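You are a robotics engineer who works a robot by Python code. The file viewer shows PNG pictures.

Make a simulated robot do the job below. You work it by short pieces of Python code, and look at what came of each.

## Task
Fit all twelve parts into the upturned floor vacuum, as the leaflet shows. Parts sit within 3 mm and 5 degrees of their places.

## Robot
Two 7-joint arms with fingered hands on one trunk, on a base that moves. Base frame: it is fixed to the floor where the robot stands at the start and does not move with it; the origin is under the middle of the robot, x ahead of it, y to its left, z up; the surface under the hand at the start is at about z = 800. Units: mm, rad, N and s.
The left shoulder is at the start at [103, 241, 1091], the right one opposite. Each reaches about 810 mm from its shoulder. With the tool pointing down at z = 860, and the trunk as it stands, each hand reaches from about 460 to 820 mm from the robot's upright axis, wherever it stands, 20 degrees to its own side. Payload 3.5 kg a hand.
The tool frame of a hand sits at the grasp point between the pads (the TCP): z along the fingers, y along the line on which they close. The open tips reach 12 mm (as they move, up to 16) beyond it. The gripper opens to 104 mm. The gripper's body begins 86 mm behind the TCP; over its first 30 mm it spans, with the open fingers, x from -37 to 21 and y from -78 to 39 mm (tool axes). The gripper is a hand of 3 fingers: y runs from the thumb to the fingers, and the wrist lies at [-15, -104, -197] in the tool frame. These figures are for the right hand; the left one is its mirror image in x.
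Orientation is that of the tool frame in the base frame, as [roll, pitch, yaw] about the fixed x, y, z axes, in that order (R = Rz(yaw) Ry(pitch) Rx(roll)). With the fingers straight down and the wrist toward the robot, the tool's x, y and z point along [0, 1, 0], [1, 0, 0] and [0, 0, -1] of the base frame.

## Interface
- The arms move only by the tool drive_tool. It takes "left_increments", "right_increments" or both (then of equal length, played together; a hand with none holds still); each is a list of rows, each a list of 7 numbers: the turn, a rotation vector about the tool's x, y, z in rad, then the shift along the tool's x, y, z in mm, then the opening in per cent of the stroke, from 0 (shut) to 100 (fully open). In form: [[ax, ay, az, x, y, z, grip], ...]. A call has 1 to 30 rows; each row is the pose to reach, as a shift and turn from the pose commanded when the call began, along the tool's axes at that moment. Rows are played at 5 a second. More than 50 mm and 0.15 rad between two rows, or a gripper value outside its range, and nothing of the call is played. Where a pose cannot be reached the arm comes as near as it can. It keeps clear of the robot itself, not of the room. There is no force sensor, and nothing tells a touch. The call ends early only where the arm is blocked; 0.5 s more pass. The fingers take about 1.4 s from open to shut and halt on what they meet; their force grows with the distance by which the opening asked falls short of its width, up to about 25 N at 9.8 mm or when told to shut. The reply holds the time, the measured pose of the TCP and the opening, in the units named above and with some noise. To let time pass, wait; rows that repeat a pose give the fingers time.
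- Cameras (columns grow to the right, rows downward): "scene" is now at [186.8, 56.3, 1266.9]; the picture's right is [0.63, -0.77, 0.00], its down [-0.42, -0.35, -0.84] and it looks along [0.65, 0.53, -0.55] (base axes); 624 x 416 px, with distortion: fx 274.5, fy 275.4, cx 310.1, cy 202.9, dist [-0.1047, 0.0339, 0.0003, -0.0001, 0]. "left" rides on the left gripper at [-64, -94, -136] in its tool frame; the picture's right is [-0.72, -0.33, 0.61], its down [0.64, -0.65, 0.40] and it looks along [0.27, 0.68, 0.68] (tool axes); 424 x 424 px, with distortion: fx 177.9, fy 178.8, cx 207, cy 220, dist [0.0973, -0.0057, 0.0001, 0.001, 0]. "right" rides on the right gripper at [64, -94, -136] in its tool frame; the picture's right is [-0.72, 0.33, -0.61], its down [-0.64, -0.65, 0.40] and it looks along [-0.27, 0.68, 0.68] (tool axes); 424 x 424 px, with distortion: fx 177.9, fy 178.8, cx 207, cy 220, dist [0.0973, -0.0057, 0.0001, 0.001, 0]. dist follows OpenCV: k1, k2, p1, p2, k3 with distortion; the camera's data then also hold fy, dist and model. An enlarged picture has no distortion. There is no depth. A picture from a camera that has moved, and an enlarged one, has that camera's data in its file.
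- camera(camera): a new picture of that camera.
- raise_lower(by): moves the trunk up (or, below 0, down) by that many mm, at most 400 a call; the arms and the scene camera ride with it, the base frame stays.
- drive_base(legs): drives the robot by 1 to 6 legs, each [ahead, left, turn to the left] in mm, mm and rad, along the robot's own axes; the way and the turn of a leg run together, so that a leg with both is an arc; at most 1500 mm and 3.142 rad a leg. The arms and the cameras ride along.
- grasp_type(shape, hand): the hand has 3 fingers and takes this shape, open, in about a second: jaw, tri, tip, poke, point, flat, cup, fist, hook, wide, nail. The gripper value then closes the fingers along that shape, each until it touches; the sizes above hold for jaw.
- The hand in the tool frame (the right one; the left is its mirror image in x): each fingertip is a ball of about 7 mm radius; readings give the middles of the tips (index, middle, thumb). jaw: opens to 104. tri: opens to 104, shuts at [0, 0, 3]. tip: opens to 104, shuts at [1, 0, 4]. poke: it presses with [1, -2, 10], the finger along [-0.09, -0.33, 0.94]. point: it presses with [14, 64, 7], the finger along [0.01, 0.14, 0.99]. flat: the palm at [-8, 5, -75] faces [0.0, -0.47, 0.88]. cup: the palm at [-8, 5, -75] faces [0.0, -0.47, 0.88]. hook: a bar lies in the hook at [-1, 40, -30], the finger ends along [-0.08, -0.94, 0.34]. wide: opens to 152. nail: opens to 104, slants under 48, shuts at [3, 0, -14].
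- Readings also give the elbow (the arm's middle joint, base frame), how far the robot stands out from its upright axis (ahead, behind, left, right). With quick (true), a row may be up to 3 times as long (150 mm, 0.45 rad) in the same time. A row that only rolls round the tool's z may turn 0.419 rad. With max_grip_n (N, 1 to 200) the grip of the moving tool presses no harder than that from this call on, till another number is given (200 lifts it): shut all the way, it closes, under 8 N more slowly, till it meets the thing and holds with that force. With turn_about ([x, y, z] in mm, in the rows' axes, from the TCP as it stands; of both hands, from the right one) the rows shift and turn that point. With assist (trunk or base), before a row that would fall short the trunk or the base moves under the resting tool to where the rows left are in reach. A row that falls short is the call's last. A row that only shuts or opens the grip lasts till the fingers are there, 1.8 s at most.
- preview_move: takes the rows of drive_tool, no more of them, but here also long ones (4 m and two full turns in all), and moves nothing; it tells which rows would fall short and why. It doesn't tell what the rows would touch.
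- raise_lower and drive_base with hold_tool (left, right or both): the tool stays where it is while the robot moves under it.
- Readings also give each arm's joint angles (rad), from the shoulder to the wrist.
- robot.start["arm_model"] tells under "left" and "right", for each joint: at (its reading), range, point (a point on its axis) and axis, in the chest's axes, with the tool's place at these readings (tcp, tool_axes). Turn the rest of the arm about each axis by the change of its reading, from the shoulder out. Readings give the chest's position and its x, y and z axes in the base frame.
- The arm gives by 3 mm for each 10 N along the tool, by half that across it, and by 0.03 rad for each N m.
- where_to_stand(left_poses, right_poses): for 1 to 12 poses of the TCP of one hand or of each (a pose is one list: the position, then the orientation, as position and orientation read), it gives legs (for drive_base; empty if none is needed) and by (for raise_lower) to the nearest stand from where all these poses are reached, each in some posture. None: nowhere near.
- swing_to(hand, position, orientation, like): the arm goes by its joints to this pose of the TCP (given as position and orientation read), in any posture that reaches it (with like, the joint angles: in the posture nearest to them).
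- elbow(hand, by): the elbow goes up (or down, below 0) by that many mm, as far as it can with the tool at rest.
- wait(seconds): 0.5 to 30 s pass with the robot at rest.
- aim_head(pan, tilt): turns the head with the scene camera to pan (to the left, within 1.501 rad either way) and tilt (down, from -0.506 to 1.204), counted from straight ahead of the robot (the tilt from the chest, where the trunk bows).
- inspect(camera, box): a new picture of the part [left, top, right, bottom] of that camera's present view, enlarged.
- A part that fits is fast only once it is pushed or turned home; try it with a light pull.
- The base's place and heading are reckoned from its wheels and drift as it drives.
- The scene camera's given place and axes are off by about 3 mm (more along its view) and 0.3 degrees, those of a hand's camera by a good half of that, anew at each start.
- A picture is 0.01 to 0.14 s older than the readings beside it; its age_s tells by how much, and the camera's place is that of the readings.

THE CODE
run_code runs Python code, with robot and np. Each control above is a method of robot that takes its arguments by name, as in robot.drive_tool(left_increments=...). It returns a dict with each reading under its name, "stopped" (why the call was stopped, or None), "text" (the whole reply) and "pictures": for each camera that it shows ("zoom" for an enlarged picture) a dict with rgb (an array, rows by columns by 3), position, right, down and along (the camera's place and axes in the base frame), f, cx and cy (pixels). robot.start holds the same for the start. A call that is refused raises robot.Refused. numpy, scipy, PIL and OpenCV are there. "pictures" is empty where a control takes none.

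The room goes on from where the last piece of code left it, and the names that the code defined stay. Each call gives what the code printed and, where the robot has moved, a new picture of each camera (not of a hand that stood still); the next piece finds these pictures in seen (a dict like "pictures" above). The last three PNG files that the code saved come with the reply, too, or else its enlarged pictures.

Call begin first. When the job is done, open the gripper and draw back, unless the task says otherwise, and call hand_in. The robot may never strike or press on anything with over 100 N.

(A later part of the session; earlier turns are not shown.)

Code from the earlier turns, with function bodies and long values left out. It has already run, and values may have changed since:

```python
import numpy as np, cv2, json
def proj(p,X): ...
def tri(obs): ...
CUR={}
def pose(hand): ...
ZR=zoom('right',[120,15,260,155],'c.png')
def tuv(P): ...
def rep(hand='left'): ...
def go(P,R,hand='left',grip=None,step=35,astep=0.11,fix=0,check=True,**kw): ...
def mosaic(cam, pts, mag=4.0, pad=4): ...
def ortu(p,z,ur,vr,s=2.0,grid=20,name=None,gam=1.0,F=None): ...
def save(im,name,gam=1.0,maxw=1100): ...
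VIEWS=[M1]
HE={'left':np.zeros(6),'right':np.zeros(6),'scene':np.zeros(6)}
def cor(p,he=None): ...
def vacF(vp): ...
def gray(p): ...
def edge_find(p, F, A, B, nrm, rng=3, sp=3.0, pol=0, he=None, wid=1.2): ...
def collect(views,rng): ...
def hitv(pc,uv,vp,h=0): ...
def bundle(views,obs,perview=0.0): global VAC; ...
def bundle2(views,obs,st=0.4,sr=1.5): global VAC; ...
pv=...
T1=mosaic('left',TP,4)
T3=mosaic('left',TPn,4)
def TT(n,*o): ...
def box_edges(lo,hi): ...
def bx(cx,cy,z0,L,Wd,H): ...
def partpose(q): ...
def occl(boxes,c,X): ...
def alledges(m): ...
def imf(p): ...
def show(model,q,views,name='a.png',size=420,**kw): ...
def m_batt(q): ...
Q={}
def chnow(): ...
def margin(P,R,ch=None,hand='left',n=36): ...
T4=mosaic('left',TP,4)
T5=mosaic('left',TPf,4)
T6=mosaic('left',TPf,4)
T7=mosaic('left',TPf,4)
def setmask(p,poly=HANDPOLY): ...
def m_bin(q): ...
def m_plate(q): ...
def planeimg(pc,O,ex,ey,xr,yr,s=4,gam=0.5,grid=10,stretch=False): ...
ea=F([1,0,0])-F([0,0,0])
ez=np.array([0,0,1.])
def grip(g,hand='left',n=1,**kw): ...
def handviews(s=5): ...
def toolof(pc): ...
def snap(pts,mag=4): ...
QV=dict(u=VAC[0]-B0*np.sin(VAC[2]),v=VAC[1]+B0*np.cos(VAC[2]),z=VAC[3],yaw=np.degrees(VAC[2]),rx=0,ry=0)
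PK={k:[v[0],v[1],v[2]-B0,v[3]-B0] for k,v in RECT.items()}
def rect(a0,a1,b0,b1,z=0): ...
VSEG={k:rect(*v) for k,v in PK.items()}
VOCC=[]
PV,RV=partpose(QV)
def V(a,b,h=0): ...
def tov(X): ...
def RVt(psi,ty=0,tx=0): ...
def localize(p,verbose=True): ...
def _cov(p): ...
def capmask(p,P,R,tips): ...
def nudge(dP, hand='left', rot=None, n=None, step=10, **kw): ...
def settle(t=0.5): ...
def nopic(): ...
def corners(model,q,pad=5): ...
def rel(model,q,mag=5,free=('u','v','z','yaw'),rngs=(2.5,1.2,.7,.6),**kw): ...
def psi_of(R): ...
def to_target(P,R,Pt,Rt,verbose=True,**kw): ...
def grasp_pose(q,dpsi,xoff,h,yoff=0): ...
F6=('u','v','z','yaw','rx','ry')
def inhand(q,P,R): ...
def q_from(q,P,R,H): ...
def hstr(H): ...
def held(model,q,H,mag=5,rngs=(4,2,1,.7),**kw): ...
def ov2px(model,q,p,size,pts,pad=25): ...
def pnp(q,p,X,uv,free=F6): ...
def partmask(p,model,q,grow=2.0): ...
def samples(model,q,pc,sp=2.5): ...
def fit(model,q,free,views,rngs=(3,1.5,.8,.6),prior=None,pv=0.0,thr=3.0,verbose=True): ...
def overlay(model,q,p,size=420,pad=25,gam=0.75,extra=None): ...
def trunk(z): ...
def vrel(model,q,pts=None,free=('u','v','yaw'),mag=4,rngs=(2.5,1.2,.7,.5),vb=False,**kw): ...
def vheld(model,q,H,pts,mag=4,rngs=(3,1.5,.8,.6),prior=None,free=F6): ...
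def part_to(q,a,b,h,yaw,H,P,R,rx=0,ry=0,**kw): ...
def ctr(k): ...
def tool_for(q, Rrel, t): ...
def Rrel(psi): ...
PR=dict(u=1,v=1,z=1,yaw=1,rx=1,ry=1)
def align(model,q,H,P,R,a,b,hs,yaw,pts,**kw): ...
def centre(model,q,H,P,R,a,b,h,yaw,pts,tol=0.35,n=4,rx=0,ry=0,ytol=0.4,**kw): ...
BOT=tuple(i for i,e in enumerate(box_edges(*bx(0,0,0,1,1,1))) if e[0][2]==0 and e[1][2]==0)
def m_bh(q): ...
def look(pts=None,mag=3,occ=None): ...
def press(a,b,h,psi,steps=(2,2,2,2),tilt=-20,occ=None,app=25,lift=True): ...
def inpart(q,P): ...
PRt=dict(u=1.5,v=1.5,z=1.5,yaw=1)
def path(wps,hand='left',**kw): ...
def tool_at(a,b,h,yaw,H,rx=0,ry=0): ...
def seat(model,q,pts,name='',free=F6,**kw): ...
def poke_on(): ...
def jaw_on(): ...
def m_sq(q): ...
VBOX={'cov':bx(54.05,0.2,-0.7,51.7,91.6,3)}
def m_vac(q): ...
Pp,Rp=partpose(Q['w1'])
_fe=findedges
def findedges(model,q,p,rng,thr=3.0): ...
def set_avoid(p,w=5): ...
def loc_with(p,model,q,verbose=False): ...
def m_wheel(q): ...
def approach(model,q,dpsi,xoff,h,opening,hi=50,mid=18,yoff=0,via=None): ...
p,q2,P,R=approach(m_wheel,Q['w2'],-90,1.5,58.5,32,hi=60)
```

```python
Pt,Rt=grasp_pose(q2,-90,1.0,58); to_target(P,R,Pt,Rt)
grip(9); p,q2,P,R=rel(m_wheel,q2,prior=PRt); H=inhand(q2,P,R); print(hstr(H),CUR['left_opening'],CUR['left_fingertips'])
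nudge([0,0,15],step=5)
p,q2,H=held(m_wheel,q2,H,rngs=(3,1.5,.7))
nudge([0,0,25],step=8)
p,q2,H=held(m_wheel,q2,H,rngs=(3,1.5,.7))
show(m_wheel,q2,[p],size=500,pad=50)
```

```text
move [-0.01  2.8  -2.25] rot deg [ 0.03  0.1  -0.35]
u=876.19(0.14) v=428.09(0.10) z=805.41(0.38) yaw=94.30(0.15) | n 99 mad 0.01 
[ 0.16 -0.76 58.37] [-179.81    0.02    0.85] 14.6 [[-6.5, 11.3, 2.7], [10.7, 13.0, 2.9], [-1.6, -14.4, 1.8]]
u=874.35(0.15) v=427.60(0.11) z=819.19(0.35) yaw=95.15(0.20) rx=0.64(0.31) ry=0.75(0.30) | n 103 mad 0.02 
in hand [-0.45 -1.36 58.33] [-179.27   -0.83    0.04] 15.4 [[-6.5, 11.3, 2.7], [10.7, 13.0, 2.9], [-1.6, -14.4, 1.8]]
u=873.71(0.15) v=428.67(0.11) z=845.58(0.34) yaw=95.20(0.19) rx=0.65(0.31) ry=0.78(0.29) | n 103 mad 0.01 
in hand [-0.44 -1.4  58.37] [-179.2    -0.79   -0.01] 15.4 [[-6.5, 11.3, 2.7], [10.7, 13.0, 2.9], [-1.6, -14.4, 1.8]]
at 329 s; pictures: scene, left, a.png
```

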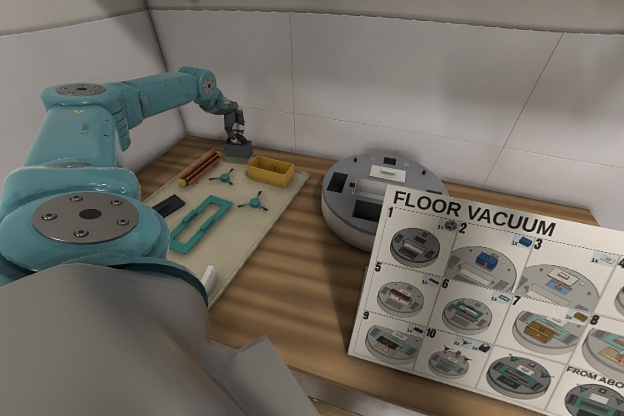

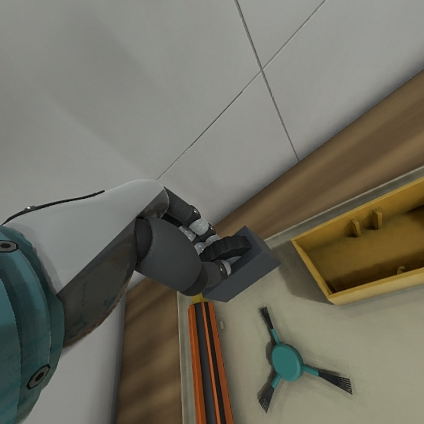

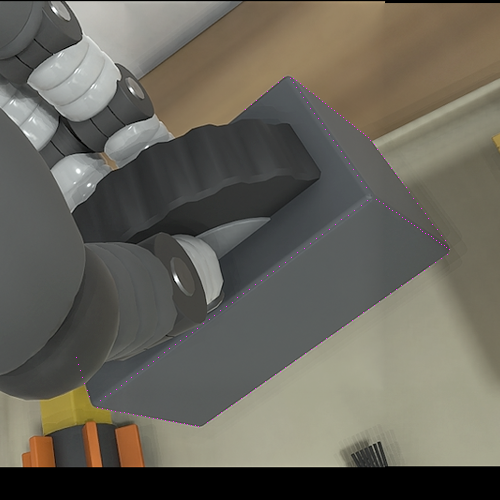

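```python
P0,R0=pose('left'); Pe,Re=tool_at(*ctr('wr'),22,0,H); print(margin(*tool_at(*ctr('wr'),-44,0,H)))
Pm,Rm=tool_at(-20,120,45,50,H)
path([(np.r_[P0[:2],Pm[2]],R0,20),(Pm,Rm,28),(Pe+[0,0,23],Re,28),(Pe,Re,10)]); rep()
PWR=np.array([V(a,b,0) for a in(-130,85) for b in(-150,-20)]+[V(-20,-120,95)])
p,q2,H,P,R=vheld(m_wheel,q2,H,PWR,prior=PR)
show(m_wheel,q2,[p],size=600,pad=80,extra=(m_vac,QV))
```

```text
(np.float64(0.79), [1.38, 0.53, -0.93, 0.83, 1.52, -1.21, -0.88], [592.0, 139.0, 1070.0])
left uvz [ 799.96 -141.3   951.3 ] psi -89.4 zaxis [0.015, -0.016, -1.0] open 15.3 elbow [ 602.  152. 1117.] q [1.569, 0.597, -1.162, 0.876, 1.709, -1.22, -0.798] leaf {'wrist': 246, 'cam': 155, 'hand': 225, 'forearm': 153} stop None
part abh [ -20.   -116.25   19.81] yaw -0.95 rx 1.68 ry -0.82 n 231 102 mad 0.04 | tcp [ -21.26 -118.59   79.09] | H [ 0.44 -3.25 59.25] [-177.45    0.02    0.99] open 15.3
at 336 s; pictures: scene, left, a.png
```

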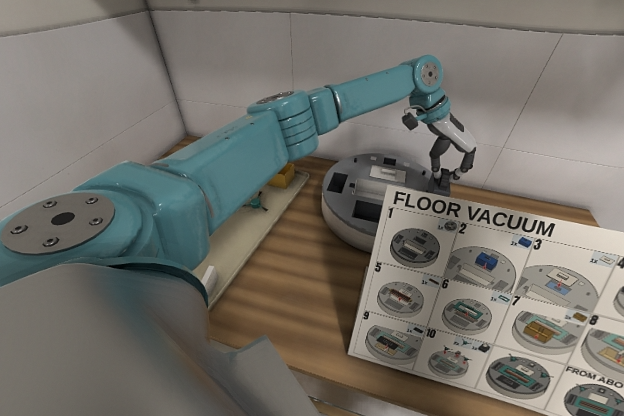

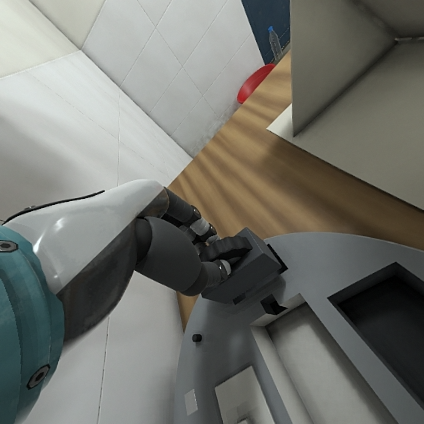

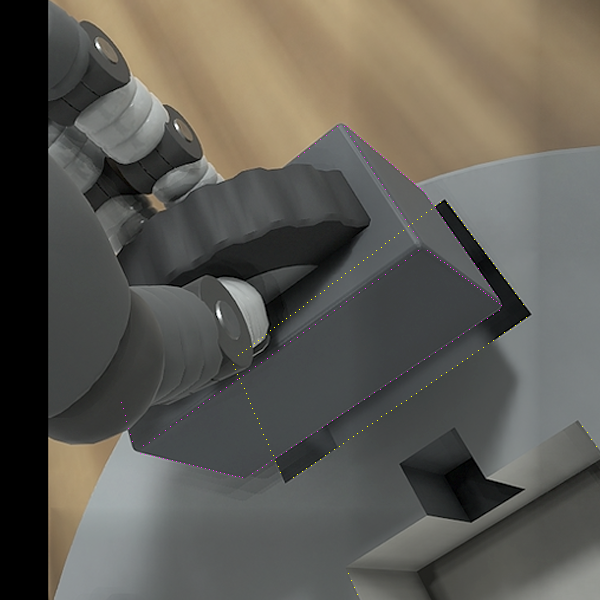

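```python
p,q2,H,P,R,ok=centre(m_wheel,q2,H,P,R,*ctr('wr'),6,0,PWR,n=3,mag=5)
print(ok)
im=overlay(m_wheel,q2,p,760,pad=40,extra=(m_vac,QV),gam=0.6).astype(float); save(np.clip((im-50)*2.0,0,255).astype(np.uint8),'a.png')
```

```text
part abh [ -20.47 -118.96    6.3 ] yaw 0.38 rx 0.85 ry 0.20 n 128 96 mad 0.04 | tcp [ -20.69 -120.01   65.68] | H [ 0.58 -3.34 59.29] [-176.93    0.1     0.73] open 15.3
part abh [ -20.22 -119.09    6.68] yaw -0.29 rx 0.13 ry 0.01 n 115 102 mad 0.03 | tcp [ -20.7  -119.38   65.98] | H [ 0.54 -3.49 59.2 ] [-176.77    0.      0.91] open 15.0
True
at 339 s; pictures: scene, left, a.png
```

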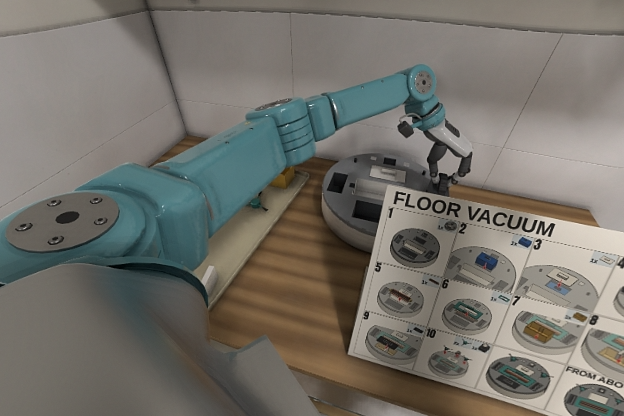

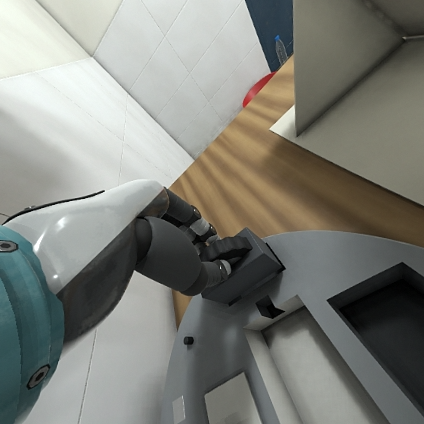

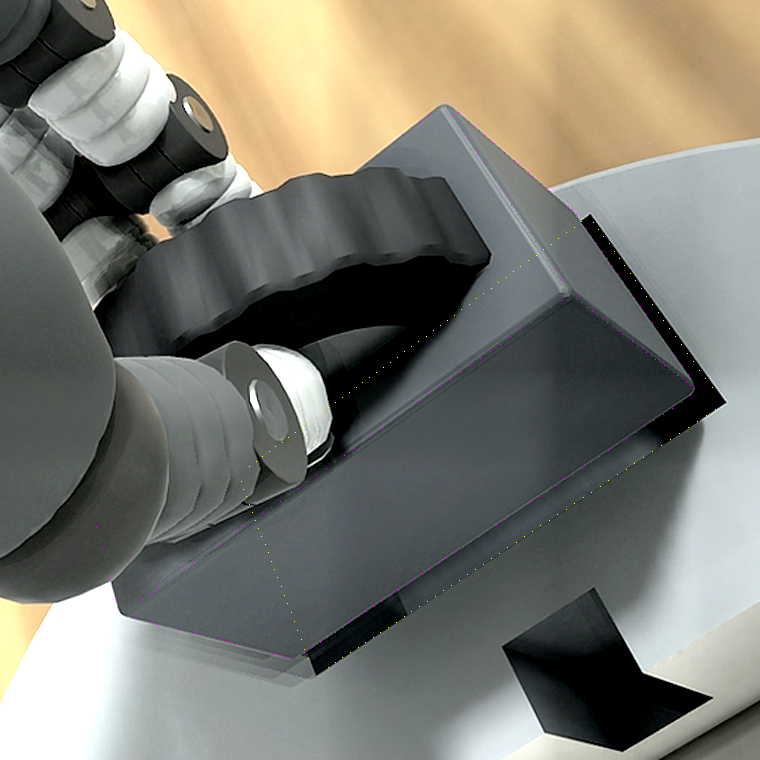

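```python
def sink(model,q,H,P,R,dz,pts,step=2.5,hold=None,tol=1.3,dofit=True):
    # go down by dz; hold: (a,b) at which the TCP should stay
    e=np.zeros(3) if hold is None else RV@np.r_[np.array(hold)-tov(P)[:2],0]
    nudge(e+[0,0,-dz],step=step); settle(); p=snap(pts,4); P2,R2=loc_with(p,model,q_from(q,*toolof(cor(p)),H)); n=fit.n
    q2=q_from(q,P2,R2,H); lag=dz-(P[2]-P2[2]); s=''
    if dofit:
        q3=fit(model,dict(q2,skip=BOT),F6,[p],rngs=(2,1,.7),prior=dict(u=.7,v=.7,z=.7,yaw=.7,rx=.7,ry=.7),verbose=False); s='| fit %s yaw %.2f rx %.2f ry %.2f n %d'%(tov(partpose(q3)[0]),q3['yaw']-QV['yaw'],q3['rx'],q3['ry'],fit.n)
    print('tcp',tov(P2),'lag %.2f'%lag,'part',tov(partpose(q2)[0]),'n',n,s,'open',CUR['left_opening'])
    return p,q2,P2,R2,abs(lag)<tol
hold=tov(P)[:2]+(np.array(ctr('wr'))-tov(partpose(q2)[0])[:2])
for dz in(4.5,5,8,15,15):
    p,q2,P,R,ok=sink(m_wheel,q2,H,P,R,dz,PWR,hold=hold if dz<6 else None,step=2 if dz<6 else 4)
    if not ok: break
show(m_wheel,q2,[p],size=600,pad=60)
```

```text
tcp [ -19.98 -120.13   61.3 ] lag -0.18 part [ -19.45 -119.99    2.  ] n 95 | fit [ -20.65 -120.76    2.24] yaw -0.35 rx -0.28 ry 0.73 n 46 open 15.2
tcp [ -19.37 -119.14   57.39] lag 1.09 part [ -18.89 -118.77   -1.91] n 96 | fit [ -19.87 -119.07   -1.77] yaw -0.15 rx -0.21 ry 0.62 n 43 open 13.3
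tcp [ -19.24 -119.17   47.88] lag -1.51 part [ -18.73 -118.95  -11.42] n 91 | fit [ -19.37 -118.91  -11.44] yaw -0.29 rx -0.40 ry 0.33 n 36 open 12.4
at 343 s; pictures: scene, left, a.png
```

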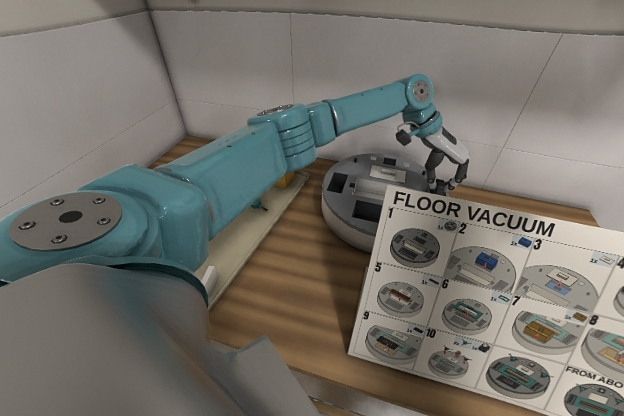

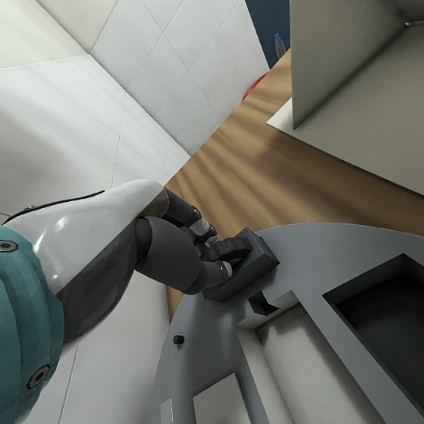

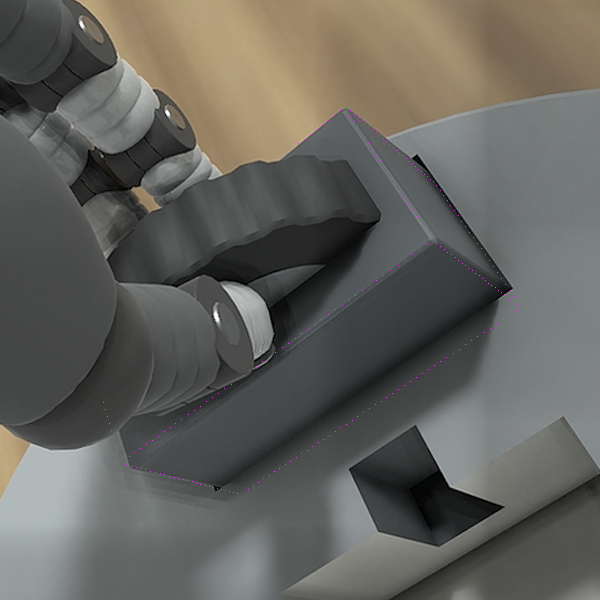

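```python
PWR=np.array([V(a,b,0) for a in(-130,85) for b in(-150,-20)]+[V(-20,-120,50)])
for dz in(15,14,4.5):
    p,q2,P,R,ok=sink(m_wheel,q2,H,P,R,dz,PWR,step=4 if dz>5 else 2,dofit=False,tol=2)
    if not ok: break
show(m_wheel,q2,[p],size=600,pad=60)
```

```text
tcp [ -21.1  -119.     35.16] lag 2.28 part [ -20.63 -118.73  -24.15] n 83  open 10.9
at 345 s; pictures: scene, left, a.png
```

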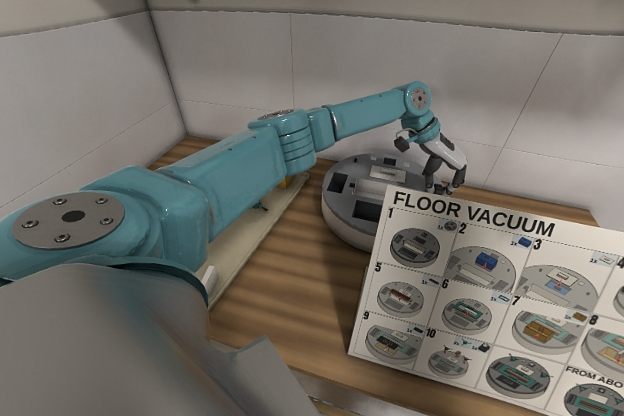

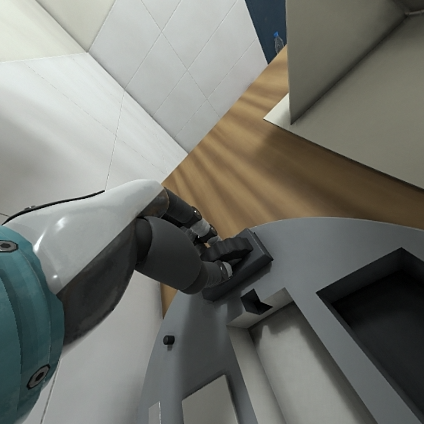

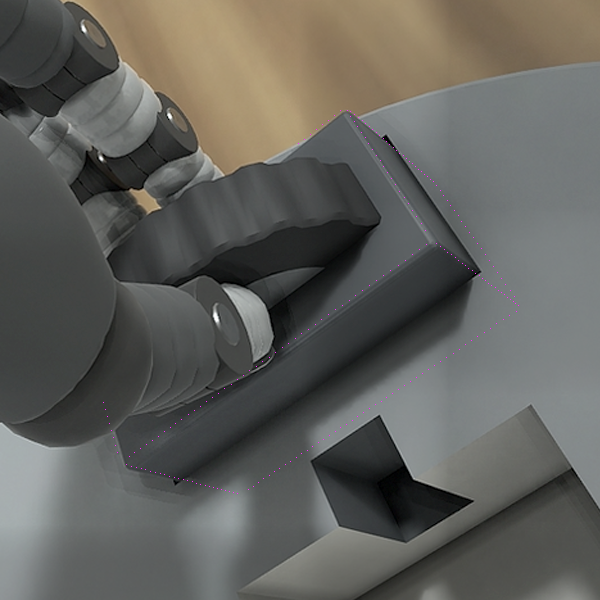

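```python
tot=0; z0=P[2]
for dz in(7,7,5):
    p,q2,P,R,ok=sink(m_wheel,q2,H,P,R,dz,PWR,step=3,dofit=False,tol=3); tot+=dz
    if tot-(z0-P[2])>3: break
show(m_wheel,q2,[p],size=600,pad=60)
```

```text
tcp [ -20.4  -121.12   30.71] lag 2.55 part [ -19.76 -121.01  -28.6 ] n 76  open 11.7
tcp [ -20.57 -121.43   27.56] lag 3.85 part [ -19.63 -121.69  -31.74] n 73  open 12.5
at 348 s; pictures: scene, left, a.png
```

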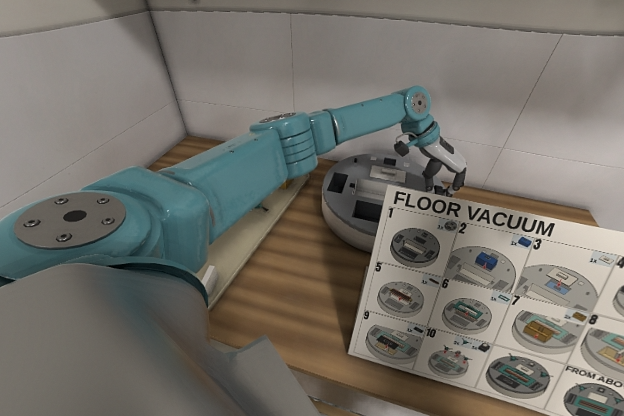

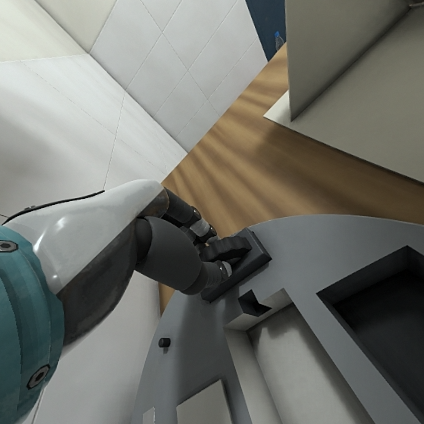

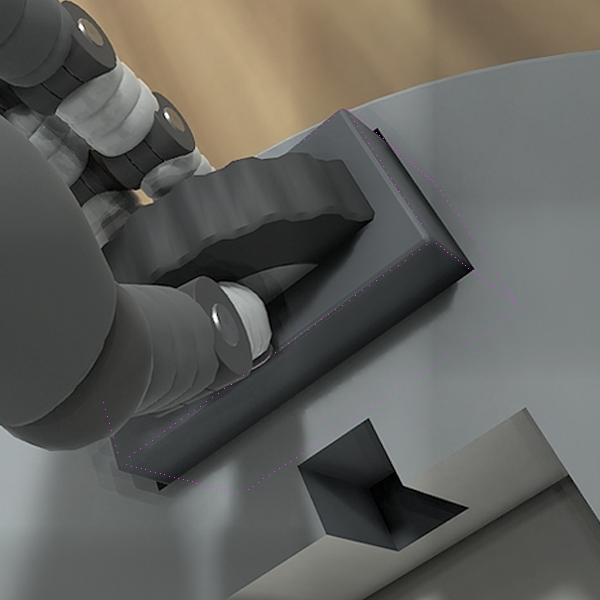

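```python
rep(); nudge([0,0,7],step=3); settle(); rep()
grip(28); settle()
p=snap(PWR,4); P,R=loc_with(p,m_wheel,q2); print(tov(P))
nudge([0,0,25]); grip(60); go(V(-10,-100,85),RVt(-80)); settle()
pw=snap(PWR,5); qs=dict(q2,u=tuv(V(*ctr('wr')))[0],v=tuv(V(*ctr('wr')))[1],z=QV['z']-44,yaw=QV['yaw'],rx=0,ry=0); loc_with(pw,m_wheel,qs)
show(m_wheel,qs,[pw],size=640,pad=60,gam=.6)
```

```text
left uvz [ 800.42 -144.63  899.8 ] psi -89.0 zaxis [0.006, -0.063, -0.998] open 12.5 elbow [ 597.  150. 1086.] q [1.452, 0.581, -1.115, 0.836, 1.721, -1.124, -0.885] leaf {'wrist': 234, 'cam': 158, 'hand': 230, 'forearm': 140} stop None
left uvz [ 800.99 -144.06  901.4 ] psi -89.0 zaxis [0.002, -0.058, -0.998] open 11.7 elbow [ 596.  150. 1088.] q [1.456, 0.583, -1.115, 0.84, 1.717, -1.131, -0.878] leaf {'wrist': 236, 'cam': 158, 'hand': 231, 'forearm': 140} stop None
[ -19.69 -120.46   25.23]
at 354 s; pictures: scene, left, a.png
```

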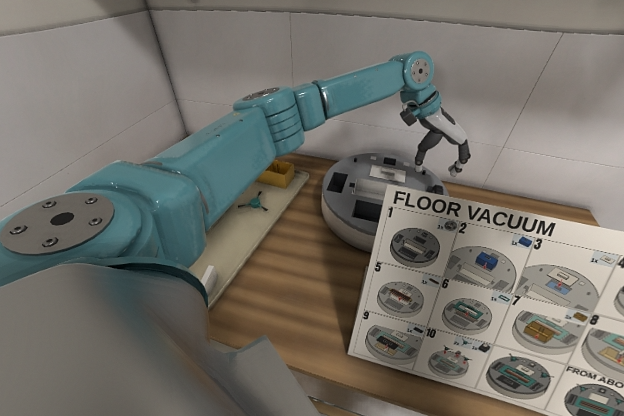

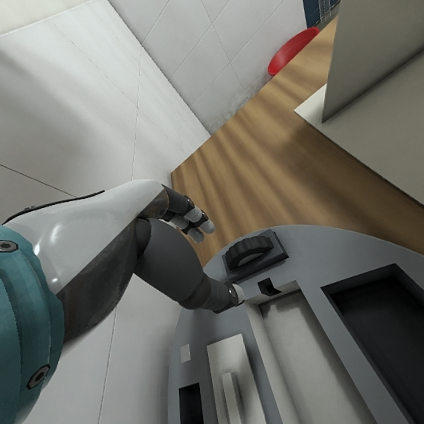

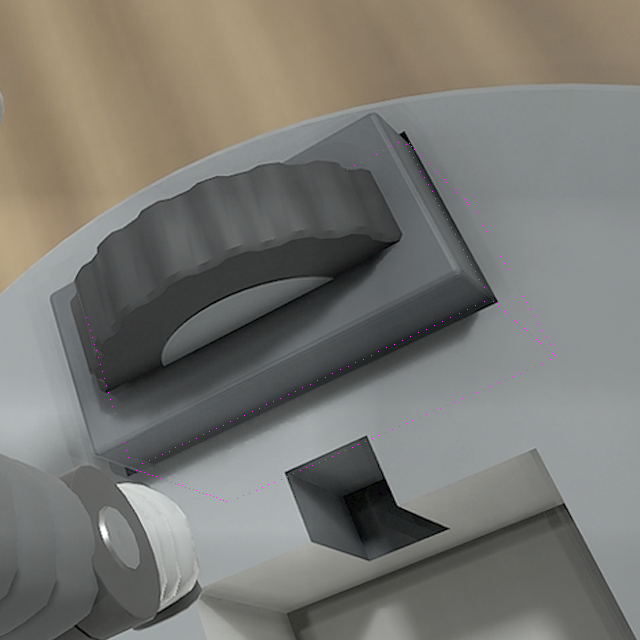

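```python
def m_wtop(q):
    m=m_wheel(q); m['occ']=m['occ']+[(np.array([-200,-200,-50.]),np.array([200,200,q['cut']]))]; return m
qq=dict(qs,z=QV['z']-30,cut=29,skip=BOT,inner=True)
go(V(-25,-70,90),RVt(-30)); settle(); rep(); pw2=snap(PWR,5); loc_with(pw2,m_wheel,qq)
qq=fit(m_wtop,qq,F6,[pw,pw2],rngs=(3,2,1,.7)); print(tov(partpose(qq)[0]),qq['yaw']-QV['yaw'])
show(m_wtop,qq,[pw,pw2],size=600,pad=30,gam=.6)
```

```text
left uvz [795.76 -89.79 963.5 ] psi -29.6 zaxis [0.001, -0.004, -1.0] open 60.2 elbow [ 599.  229. 1128.] q [1.616, 0.867, -1.339, 1.546, 1.038, -1.223, 0.789] leaf {'wrist': 165, 'cam': 108, 'hand': 161, 'forearm': 148} stop None
u=796.46(0.28) v=-140.99(0.35) z=850.07(0.29) yaw=0.27(0.12) rx=-3.78(0.47) ry=2.15(0.28) | n 175 mad 0.03 
[ -24.55 -120.41  -22.95] -0.20388328683396756
at 357 s; pictures: scene, left, a.png
```

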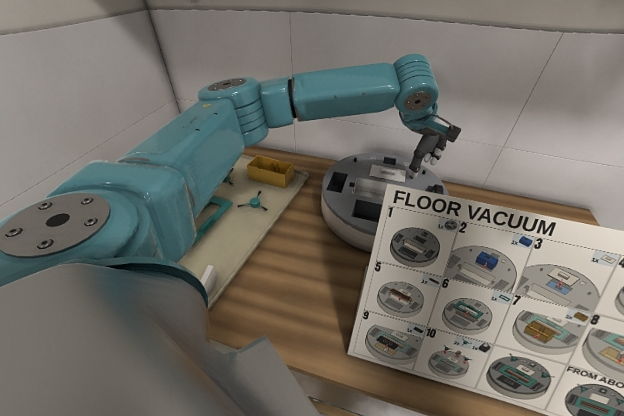

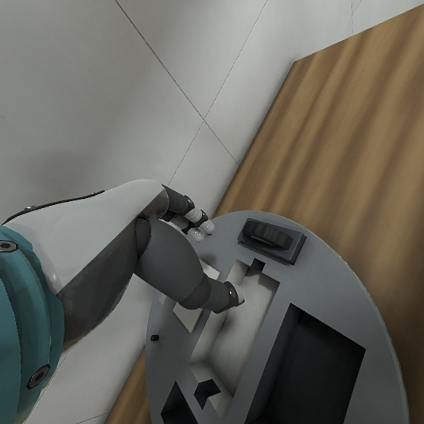

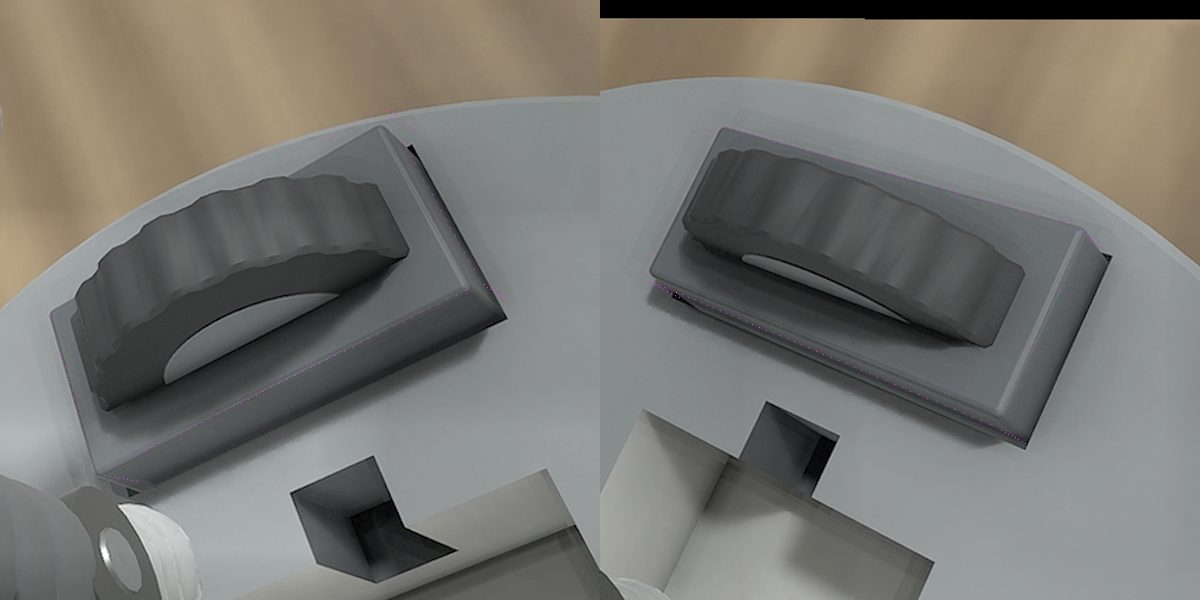

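```python
u1=ov2px(m_wtop,qq,pw,600,[(379,126),(467,286),(96,476),(51,313)],pad=30); u2=ov2px(m_wtop,qq,pw2,600,[(480,227),(400,417),(51,276),(123,127)],pad=30)
for a_,b_ in zip(u1,u2):
    X,e=tri([(pw['loc'],*a_),(pw2['loc'],*b_)]); print(tov(X),e)
save(np.hstack([planeimg(dict(x['loc'],rgb=x['rgb']),V(-20,PK['wr'][3],0),ea,ez,(-50,50),(-5,45),6,.6,5) for x in(pw,)]),'a.png')
```

```text
[ -57.6  -138.11   12.39] [0.2, 0.2]
[ -58.71 -102.38   14.21] [0.4, 0.4]
[  19.03 -101.81   11.58] [0.4, 0.4]
[  19.67 -138.1    10.59] [0.1, 0.1]
at 357 s; pictures: a.png
```

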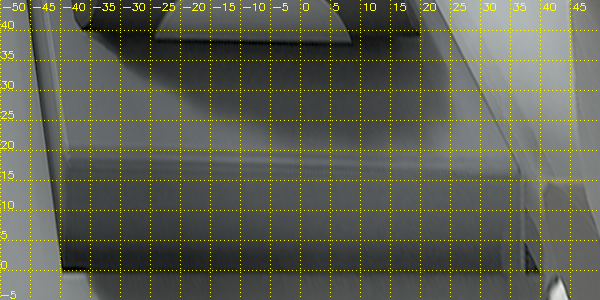

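```python
qw=dict(qs,z=QV['z']-31.3)
go(V(-40,-70,95),RVt(-70)); poke_on()
press(-54.5,-105.5,14,-80,steps=(2,2,3),occ=(m_wheel,qw),app=30)
settle(); pw=snap(PWR,4); loc_with(pw,m_wheel,qw); show(m_wheel,qs,[pw],size=600,pad=60,gam=.6); rep()
```

```text
tip [ -55.2  -105.41   23.95] n 61
over 0 tcp sink 0.65 tip [ -54.57 -105.73   20.36] finger [-2.9  0.2  3.4] n 59
over 2 tcp sink 2.28 tip [ -55.24 -105.51   18.73] finger [-2.9  0.2  3.4] n 62
over 4 tcp sink 2.76 tip [ -54.08 -105.33   19.36] finger [-1.6  0.7  2.4] n 62
over 7 tcp sink 2.64 tip [ -52.45 -104.47   19.48] finger [-1.6  0.7  2.4] n 63
left uvz [ 769.46 -124.5   927.7 ] psi -79.7 zaxis [0.057, -0.336, -0.94] open 0.2 elbow [ 582.  261. 1075.] q [1.29, 0.944, -1.11, 1.421, 1.808, -0.723, -0.616] leaf {'wrist': 185, 'cam': 111, 'hand': 181, 'forearm': 173} stop None
at 372 s; pictures: scene, left, a.png
```

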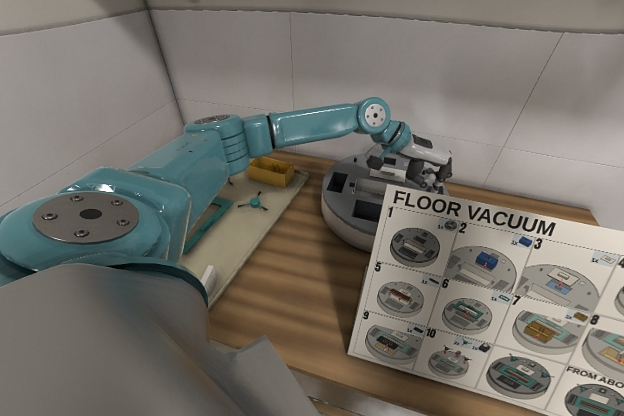

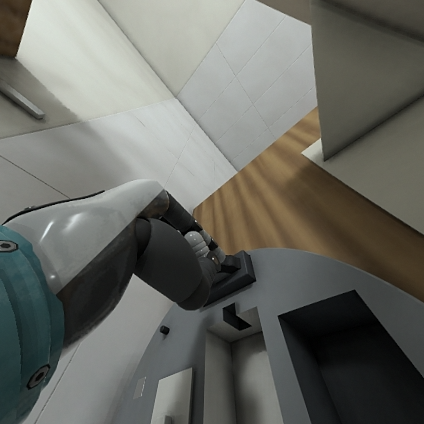

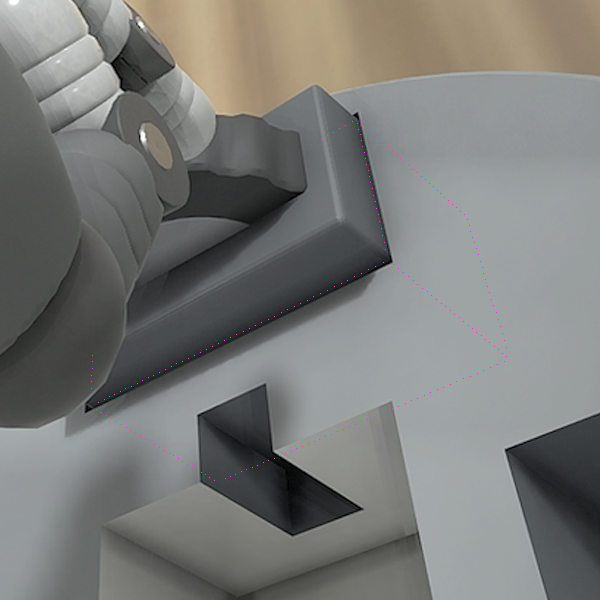

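```python
def crop(p,pts,size=380,pad=15,gam=.45,pct=80):
    pc=p.get('loc') or (cor(p) if 'cam' in p else p); uv=proj(pc,pts); lo=uv.min(0)-pad;hi=uv.max(0)+pad;c=(lo+hi)/2;s=size/(hi-lo).max()
    im=cv2.warpAffine(p['rgb'],np.array([[s,0,size/2-s*c[0]],[0,s,size/2-s*c[1]]]),(size,size),flags=cv2.INTER_CUBIC)
    im=cv2.GaussianBlur(im,(0,0),1); return (255*np.clip(im/70.,0,1)**.6).astype(np.uint8)
pk=lambda k:np.array([V(a,b) for a in PK[k][:2] for b in PK[k][2:]])
save(np.hstack([crop(VIEWS[2],pk('wr')),crop(VIEWS[3],pk('wr')),crop(ZR,pk('wr')),crop(VIEWS[0],pk('wl'))]),'a.png',maxw=1520)
```

```text
at 372 s; pictures: a.png
```

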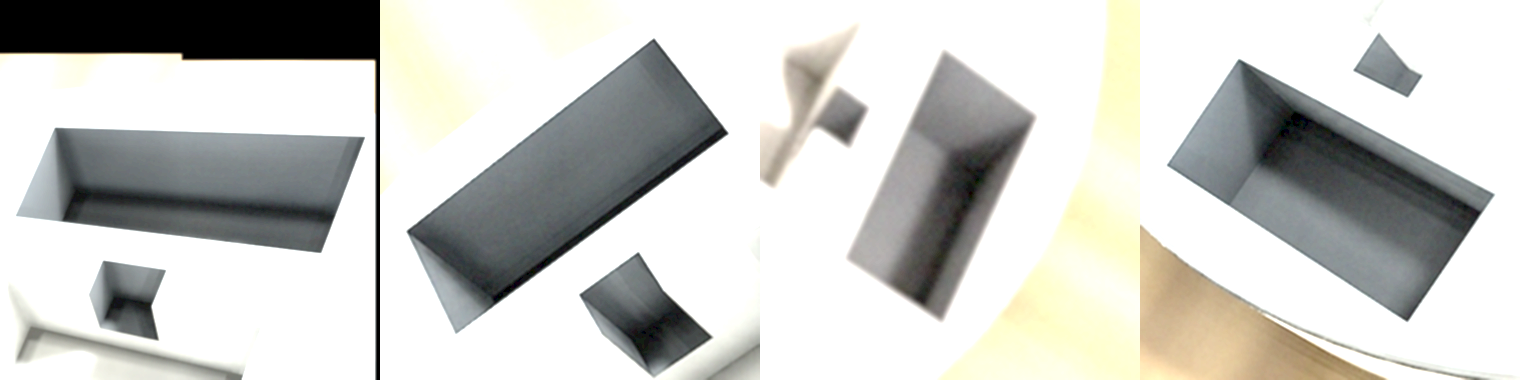

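```python
go(V(-30,-90,95),RVt(-80)); jaw_on(); grip(60)
X=np.array([V(-57.6,-138.11,12.39),V(-58.71,-102.38,14.21),V(19.03,-101.81,11.58),V(19.67,-138.1,10.59)])
c=tuv(X.mean(0)); qq=dict(qs,u=c[0]-1.2,v=c[1]+1.65,z=c[2]-43.2,rx=2.2,ry=1.6,yaw=QV['yaw']+.3,cut=32.5,skip=BOT,inner=False)
go(V(-10,-100,90),RVt(-80)); settle(); pw=snap(PWR,5); loc_with(pw,m_wheel,qq); print(fit.n)
go(V(-20,-70,95),RVt(-35)); settle(); pw2=snap(PWR,5); loc_with(pw2,m_wheel,qq); print(fit.n)
q3=fit(m_wtop,qq,F6,[pw,pw2],rngs=(1.2,.8,.6),prior=dict(u=1,v=1,z=1,rx=1,ry=1,yaw=1)); print(tov(partpose(q3)[0]),q3['yaw']-QV['yaw'])
show(m_wtop,q3,[pw,pw2],size=600,pad=30,gam=.6)
```

```text
203
253
u=800.90(0.36) v=-139.11(0.49) z=842.83(0.46) yaw=0.87(0.29) rx=1.95(0.71) ry=0.63(0.51) | n 57 mad 0.04 
[ -20.08 -118.56  -30.19] 0.39185081591894716
at 379 s; pictures: scene, left, a.png
```

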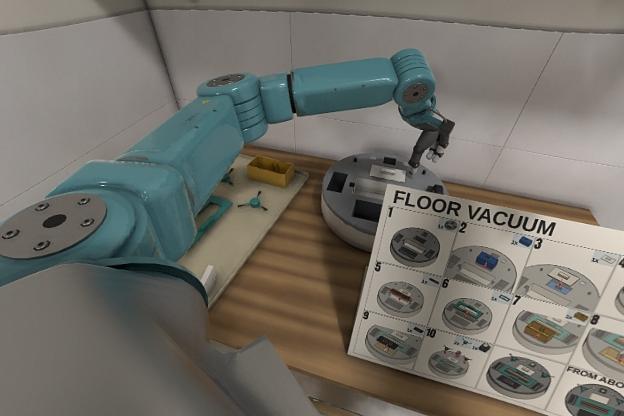

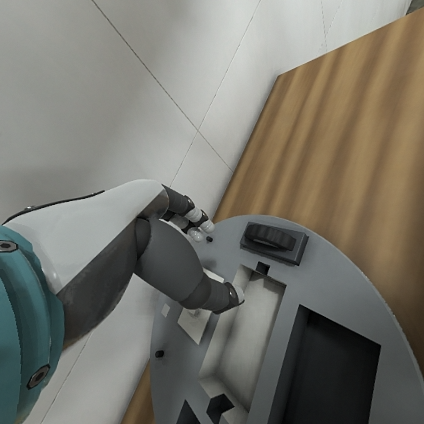

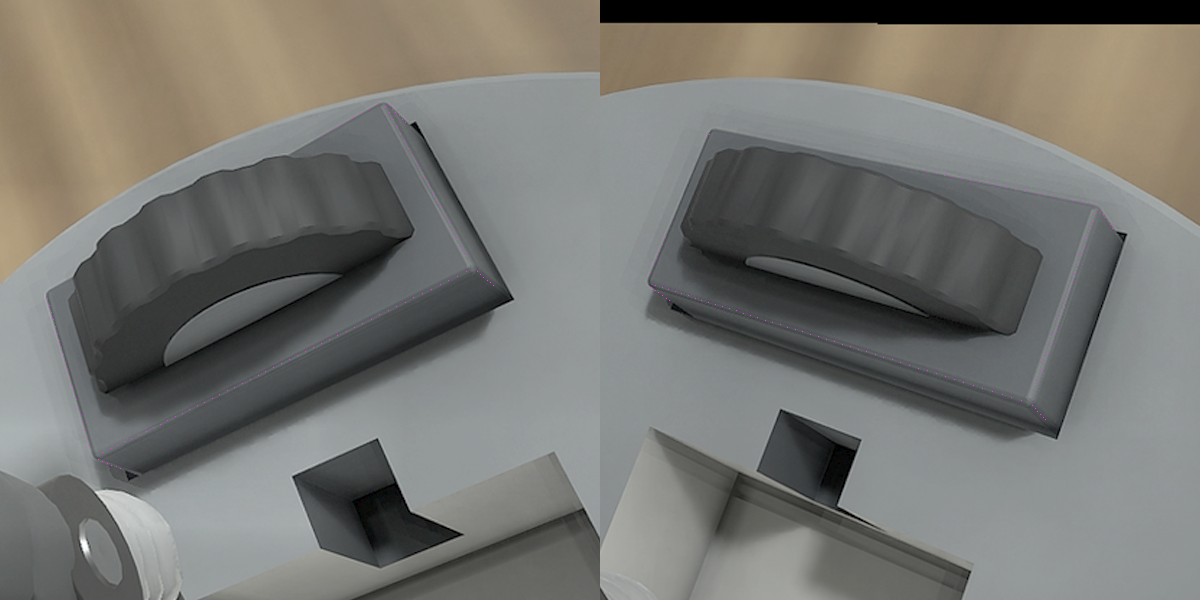

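```python
grip(32)
Pt,Rt=tool_for(q3,Rrel(-90),[-1,0,58+30]); go(Pt,Rt)
p,P,R=look(PWR,4,occ=(m_wheel,q3)); Pt,Rt=tool_for(q3,Rrel(-90),[-1,0,58]); to_target(P,R,Pt,Rt,step=6)
p,P,R=look(PWR,4,occ=(m_wheel,q3)); print(inpart(q3,P)); to_target(P,R,Pt,Rt)
grip(9); p,P,R=look(PWR,4,occ=(m_wheel,q3)); H=inhand(q3,P,R); print(tov(P),hstr(H),CUR['left_opening'])
Pu,Ru=tool_at(*ctr('wr'),-30,0,H); to_target(P,R,Pu+RV@np.array([0,0.5,0]),Ru)
p,P,R=look(PWR,4,occ=(m_wheel,q3)); print(tov(P),'want',tov(Pu),q_from(q3,P,R,H)['rx'])
for dz in(-3,-3):
    p,q2,P,R,ok=sink(m_wheel,q3,H,P,R,dz,PWR,step=1.5,dofit=False); print(q2['rx'],q2['ry'])
show(m_wheel,q2,[p],size=600,pad=60,gam=.6)
```

```text
move [  0.14   1.29 -28.11] rot deg [-0.37 -0.27  0.1 ]
[-1.42 -0.43 58.32]
move [ 0.41  0.44 -0.31] rot deg [ 0.08 -0.08  0.04]
[ -20.06 -119.43   28.66] [ 0.23  1.23 58.85] [179.92  -0.39  -0.02] 15.8
move [-0.65  1.71  0.19] rot deg [-1.95 -0.65 -0.38]
[ -20.16 -118.68   28.47] want [ -20.69 -118.22   28.85] 0.08185456013051998
tcp [ -20.59 -117.88   30.09] lag -1.38 part [ -19.99 -119.05  -28.76] n 91  open 13.7
-0.03693647388251166 0.037518229713188044
tcp [ -20.76 -118.09   32.15] lag -0.93 part [ -20.22 -119.22  -26.69] n 93  open 11.8
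0.0019343455717079796 0.09662081059681525
at 391 s; pictures: scene, left, a.png
```

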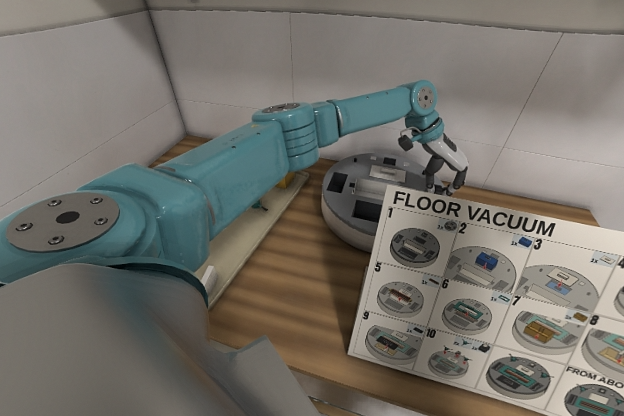

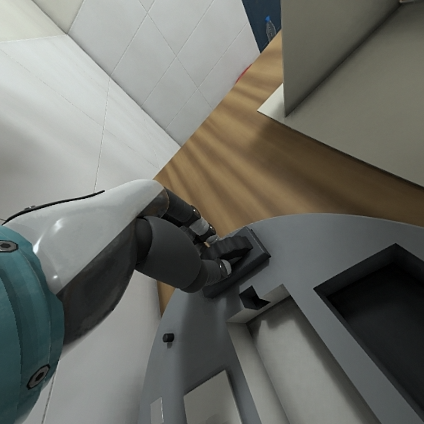

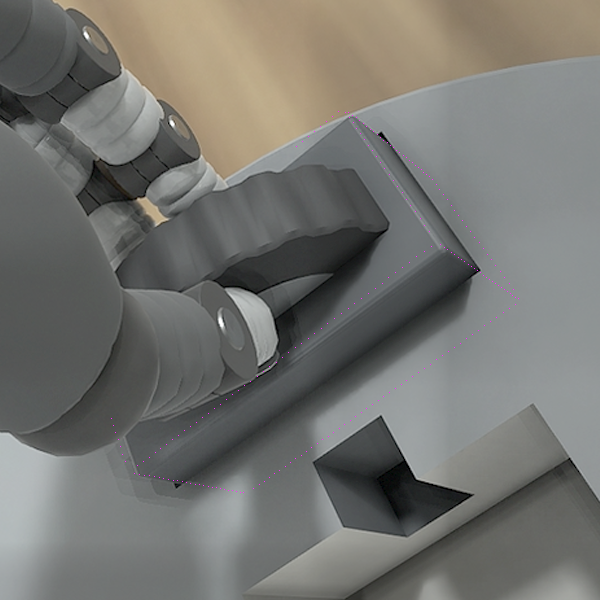

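```python
PRS=dict(u=.7,v=.7,z=1,rx=1.5,ry=1.5,yaw=.5)
def wstate(q,tag=''):
    p,P,R=look(PWR,5,occ=(m_wheel,q)); q=fit(m_wtop,dict(q,cut=QV['z']-q['z']+1.5),F6,[p],rngs=(2,1.2,.7),prior=PRS,verbose=False); Pp,Rp=partpose(q)
    print(tag,'top',tov(Pp+Rp[:,2]*43.5),'yaw %.2f rx %.2f ry %.2f'%(q['yaw']-QV['yaw'],q['rx'],q['ry']),'n',fit.n,'tcp',tov(P),'open',CUR['left_opening']); return p,q
nudge([0,0,-4],step=2)
p,q4=wstate(q3,'now'); ims=[overlay(m_wtop,q4,p,380,gam=.6)]
nudge(RV@np.array([0,3,0]),step=1.5); p,q4=wstate(q4,'+b'); ims.append(overlay(m_wtop,q4,p,380,gam=.6))
nudge(RV@np.array([-3,-3,0]),step=1.5); p,q4=wstate(q4,'-a'); ims.append(overlay(m_wtop,q4,p,380,gam=.6))
nudge(RV@np.array([3,0,0]),step=1.5); p,q4=wstate(q4,'0'); ims.append(overlay(m_wtop,q4,p,380,gam=.6))
save(np.hstack(ims),'a.png',maxw=1520)
```

```text
now top [ -20.14 -119.05   13.64] yaw 0.49 rx 1.00 ry 0.18 n 15 tcp [ -20.46 -118.29   31.12] open 12.4
+b top [ -20.45 -118.86   13.96] yaw 0.57 rx 0.76 ry 0.01 n 15 tcp [ -20.91 -117.26   31.44] open 12.6
-a top [ -21.24 -118.73   13.91] yaw 0.54 rx 0.62 ry -0.73 n 14 tcp [ -22.4  -117.66   31.75] open 12.8
0 top [ -21.28 -118.72   14.1 ] yaw 0.48 rx 0.64 ry -0.88 n 15 tcp [ -21.31 -117.99   31.72] open 13.0
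at 397 s; pictures: scene, a.png
```

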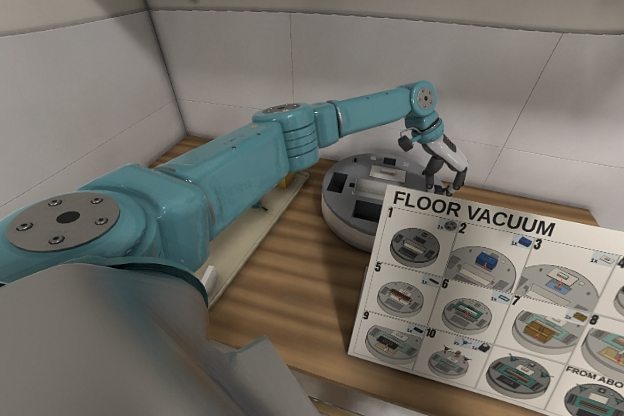

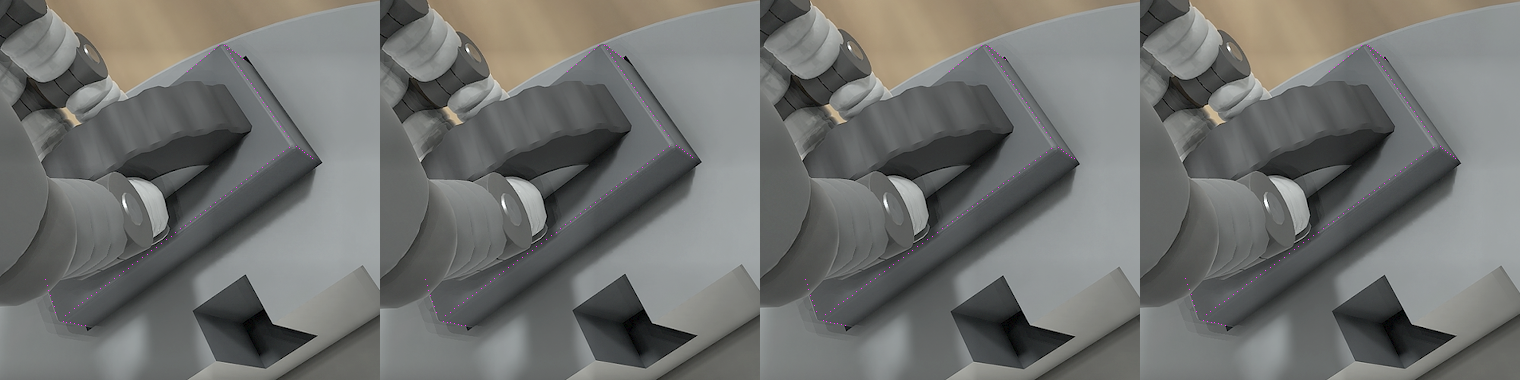

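```python
grip(30); settle(1); nudge([0,0,30]); grip(60); go(V(-10,-100,90),RVt(-80))
p,P,R=look(PWR,5,occ=(m_wheel,q4))
show(m_wheel,q4,[p],size=600,pad=60,gam=.6)
```

```text
at 403 s; pictures: scene, left, a.png
```

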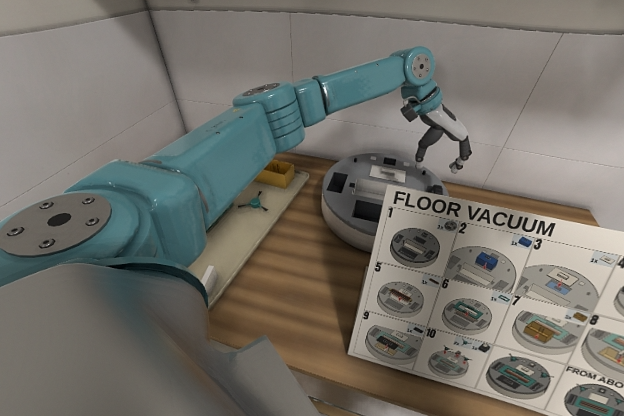

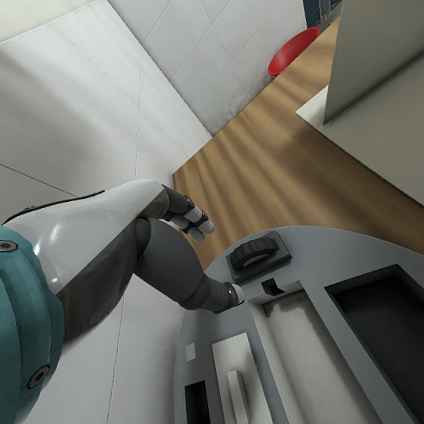

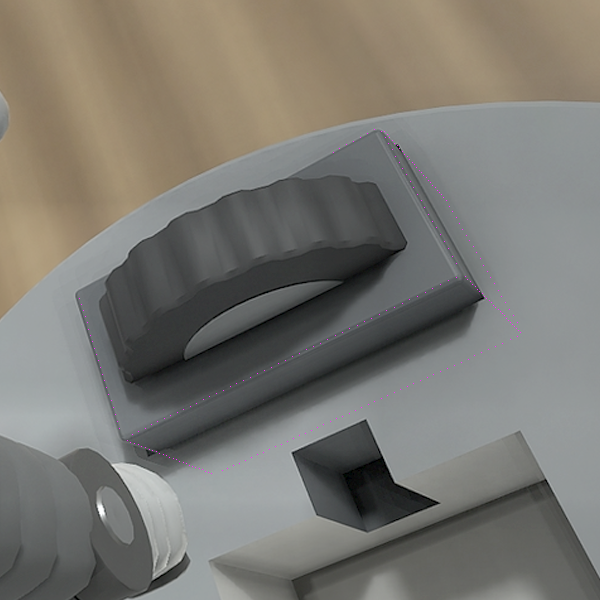

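```python
def push(a,b,h,psi,maxlag=10,maxtravel=20,tilt=-20,occ=None,app=25,stepmm=3,pts=None,lift=True,hmin=-99):
    R0=RVt(psi,0,tilt); tip=np.array([-1.9,0.2,3.1]); Pt=V(a,b,h+7)-R0@tip
    go(Pt+[0,0,app],R0); p,P,R=look(pts,4,occ=occ); to_target(P,R,Pt+[0,0,3],R0,verbose=False,step=6)
    p,P,R=look(pts,4,occ=occ); e=Pt+[0,0,3]-P; nudge([e[0],e[1],e[2]-3],step=2); c=0
    while True:
        nudge([0,0,-stepmm],step=1.5); c+=stepmm; p,P,R=look(pts,4,occ=occ); t=np.array(CUR['left_fingertips'][0]); s=Pt[2]-P[2]; T_=tov(P+R@t)
        print('over',c,'sink %.2f lag %.2f'%(s,c-s),'tip',T_,'finger',t,'n',fit.n)
        if c-s>maxlag or s>maxtravel or np.hypot(T_[0]-a,T_[1]-b)>6 or T_[2]<hmin: break
    if lift: nudge([0,0,c+app],step=5)
    return p
poke_on()
p=push(-20,-119.2,38.5,-80,maxlag=10,maxtravel=18,occ=(m_wheel,q4),pts=PWR)
save(p,'a.png',maxw=700)
```

```text
over 3 sink -1.98 lag 4.98 tip [ -20.17 -118.63   47.66] finger [-1.6  0.4  3. ] n 78
over 6 sink -1.31 lag 7.31 tip [ -20.18 -120.24   47.85] finger [-2.   2.   2.7] n 82
over 9 sink 0.18 lag 8.82 tip [ -20.18 -121.12   45.69] finger [-2.3  0.9  3. ] n 77
over 12 sink 0.52 lag 11.48 tip [ -19.44 -120.72   45.49] finger [-1.2  0.5  2.7] n 77
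a.png scaled 0.691
at 418 s; pictures: scene, left, a.png
```

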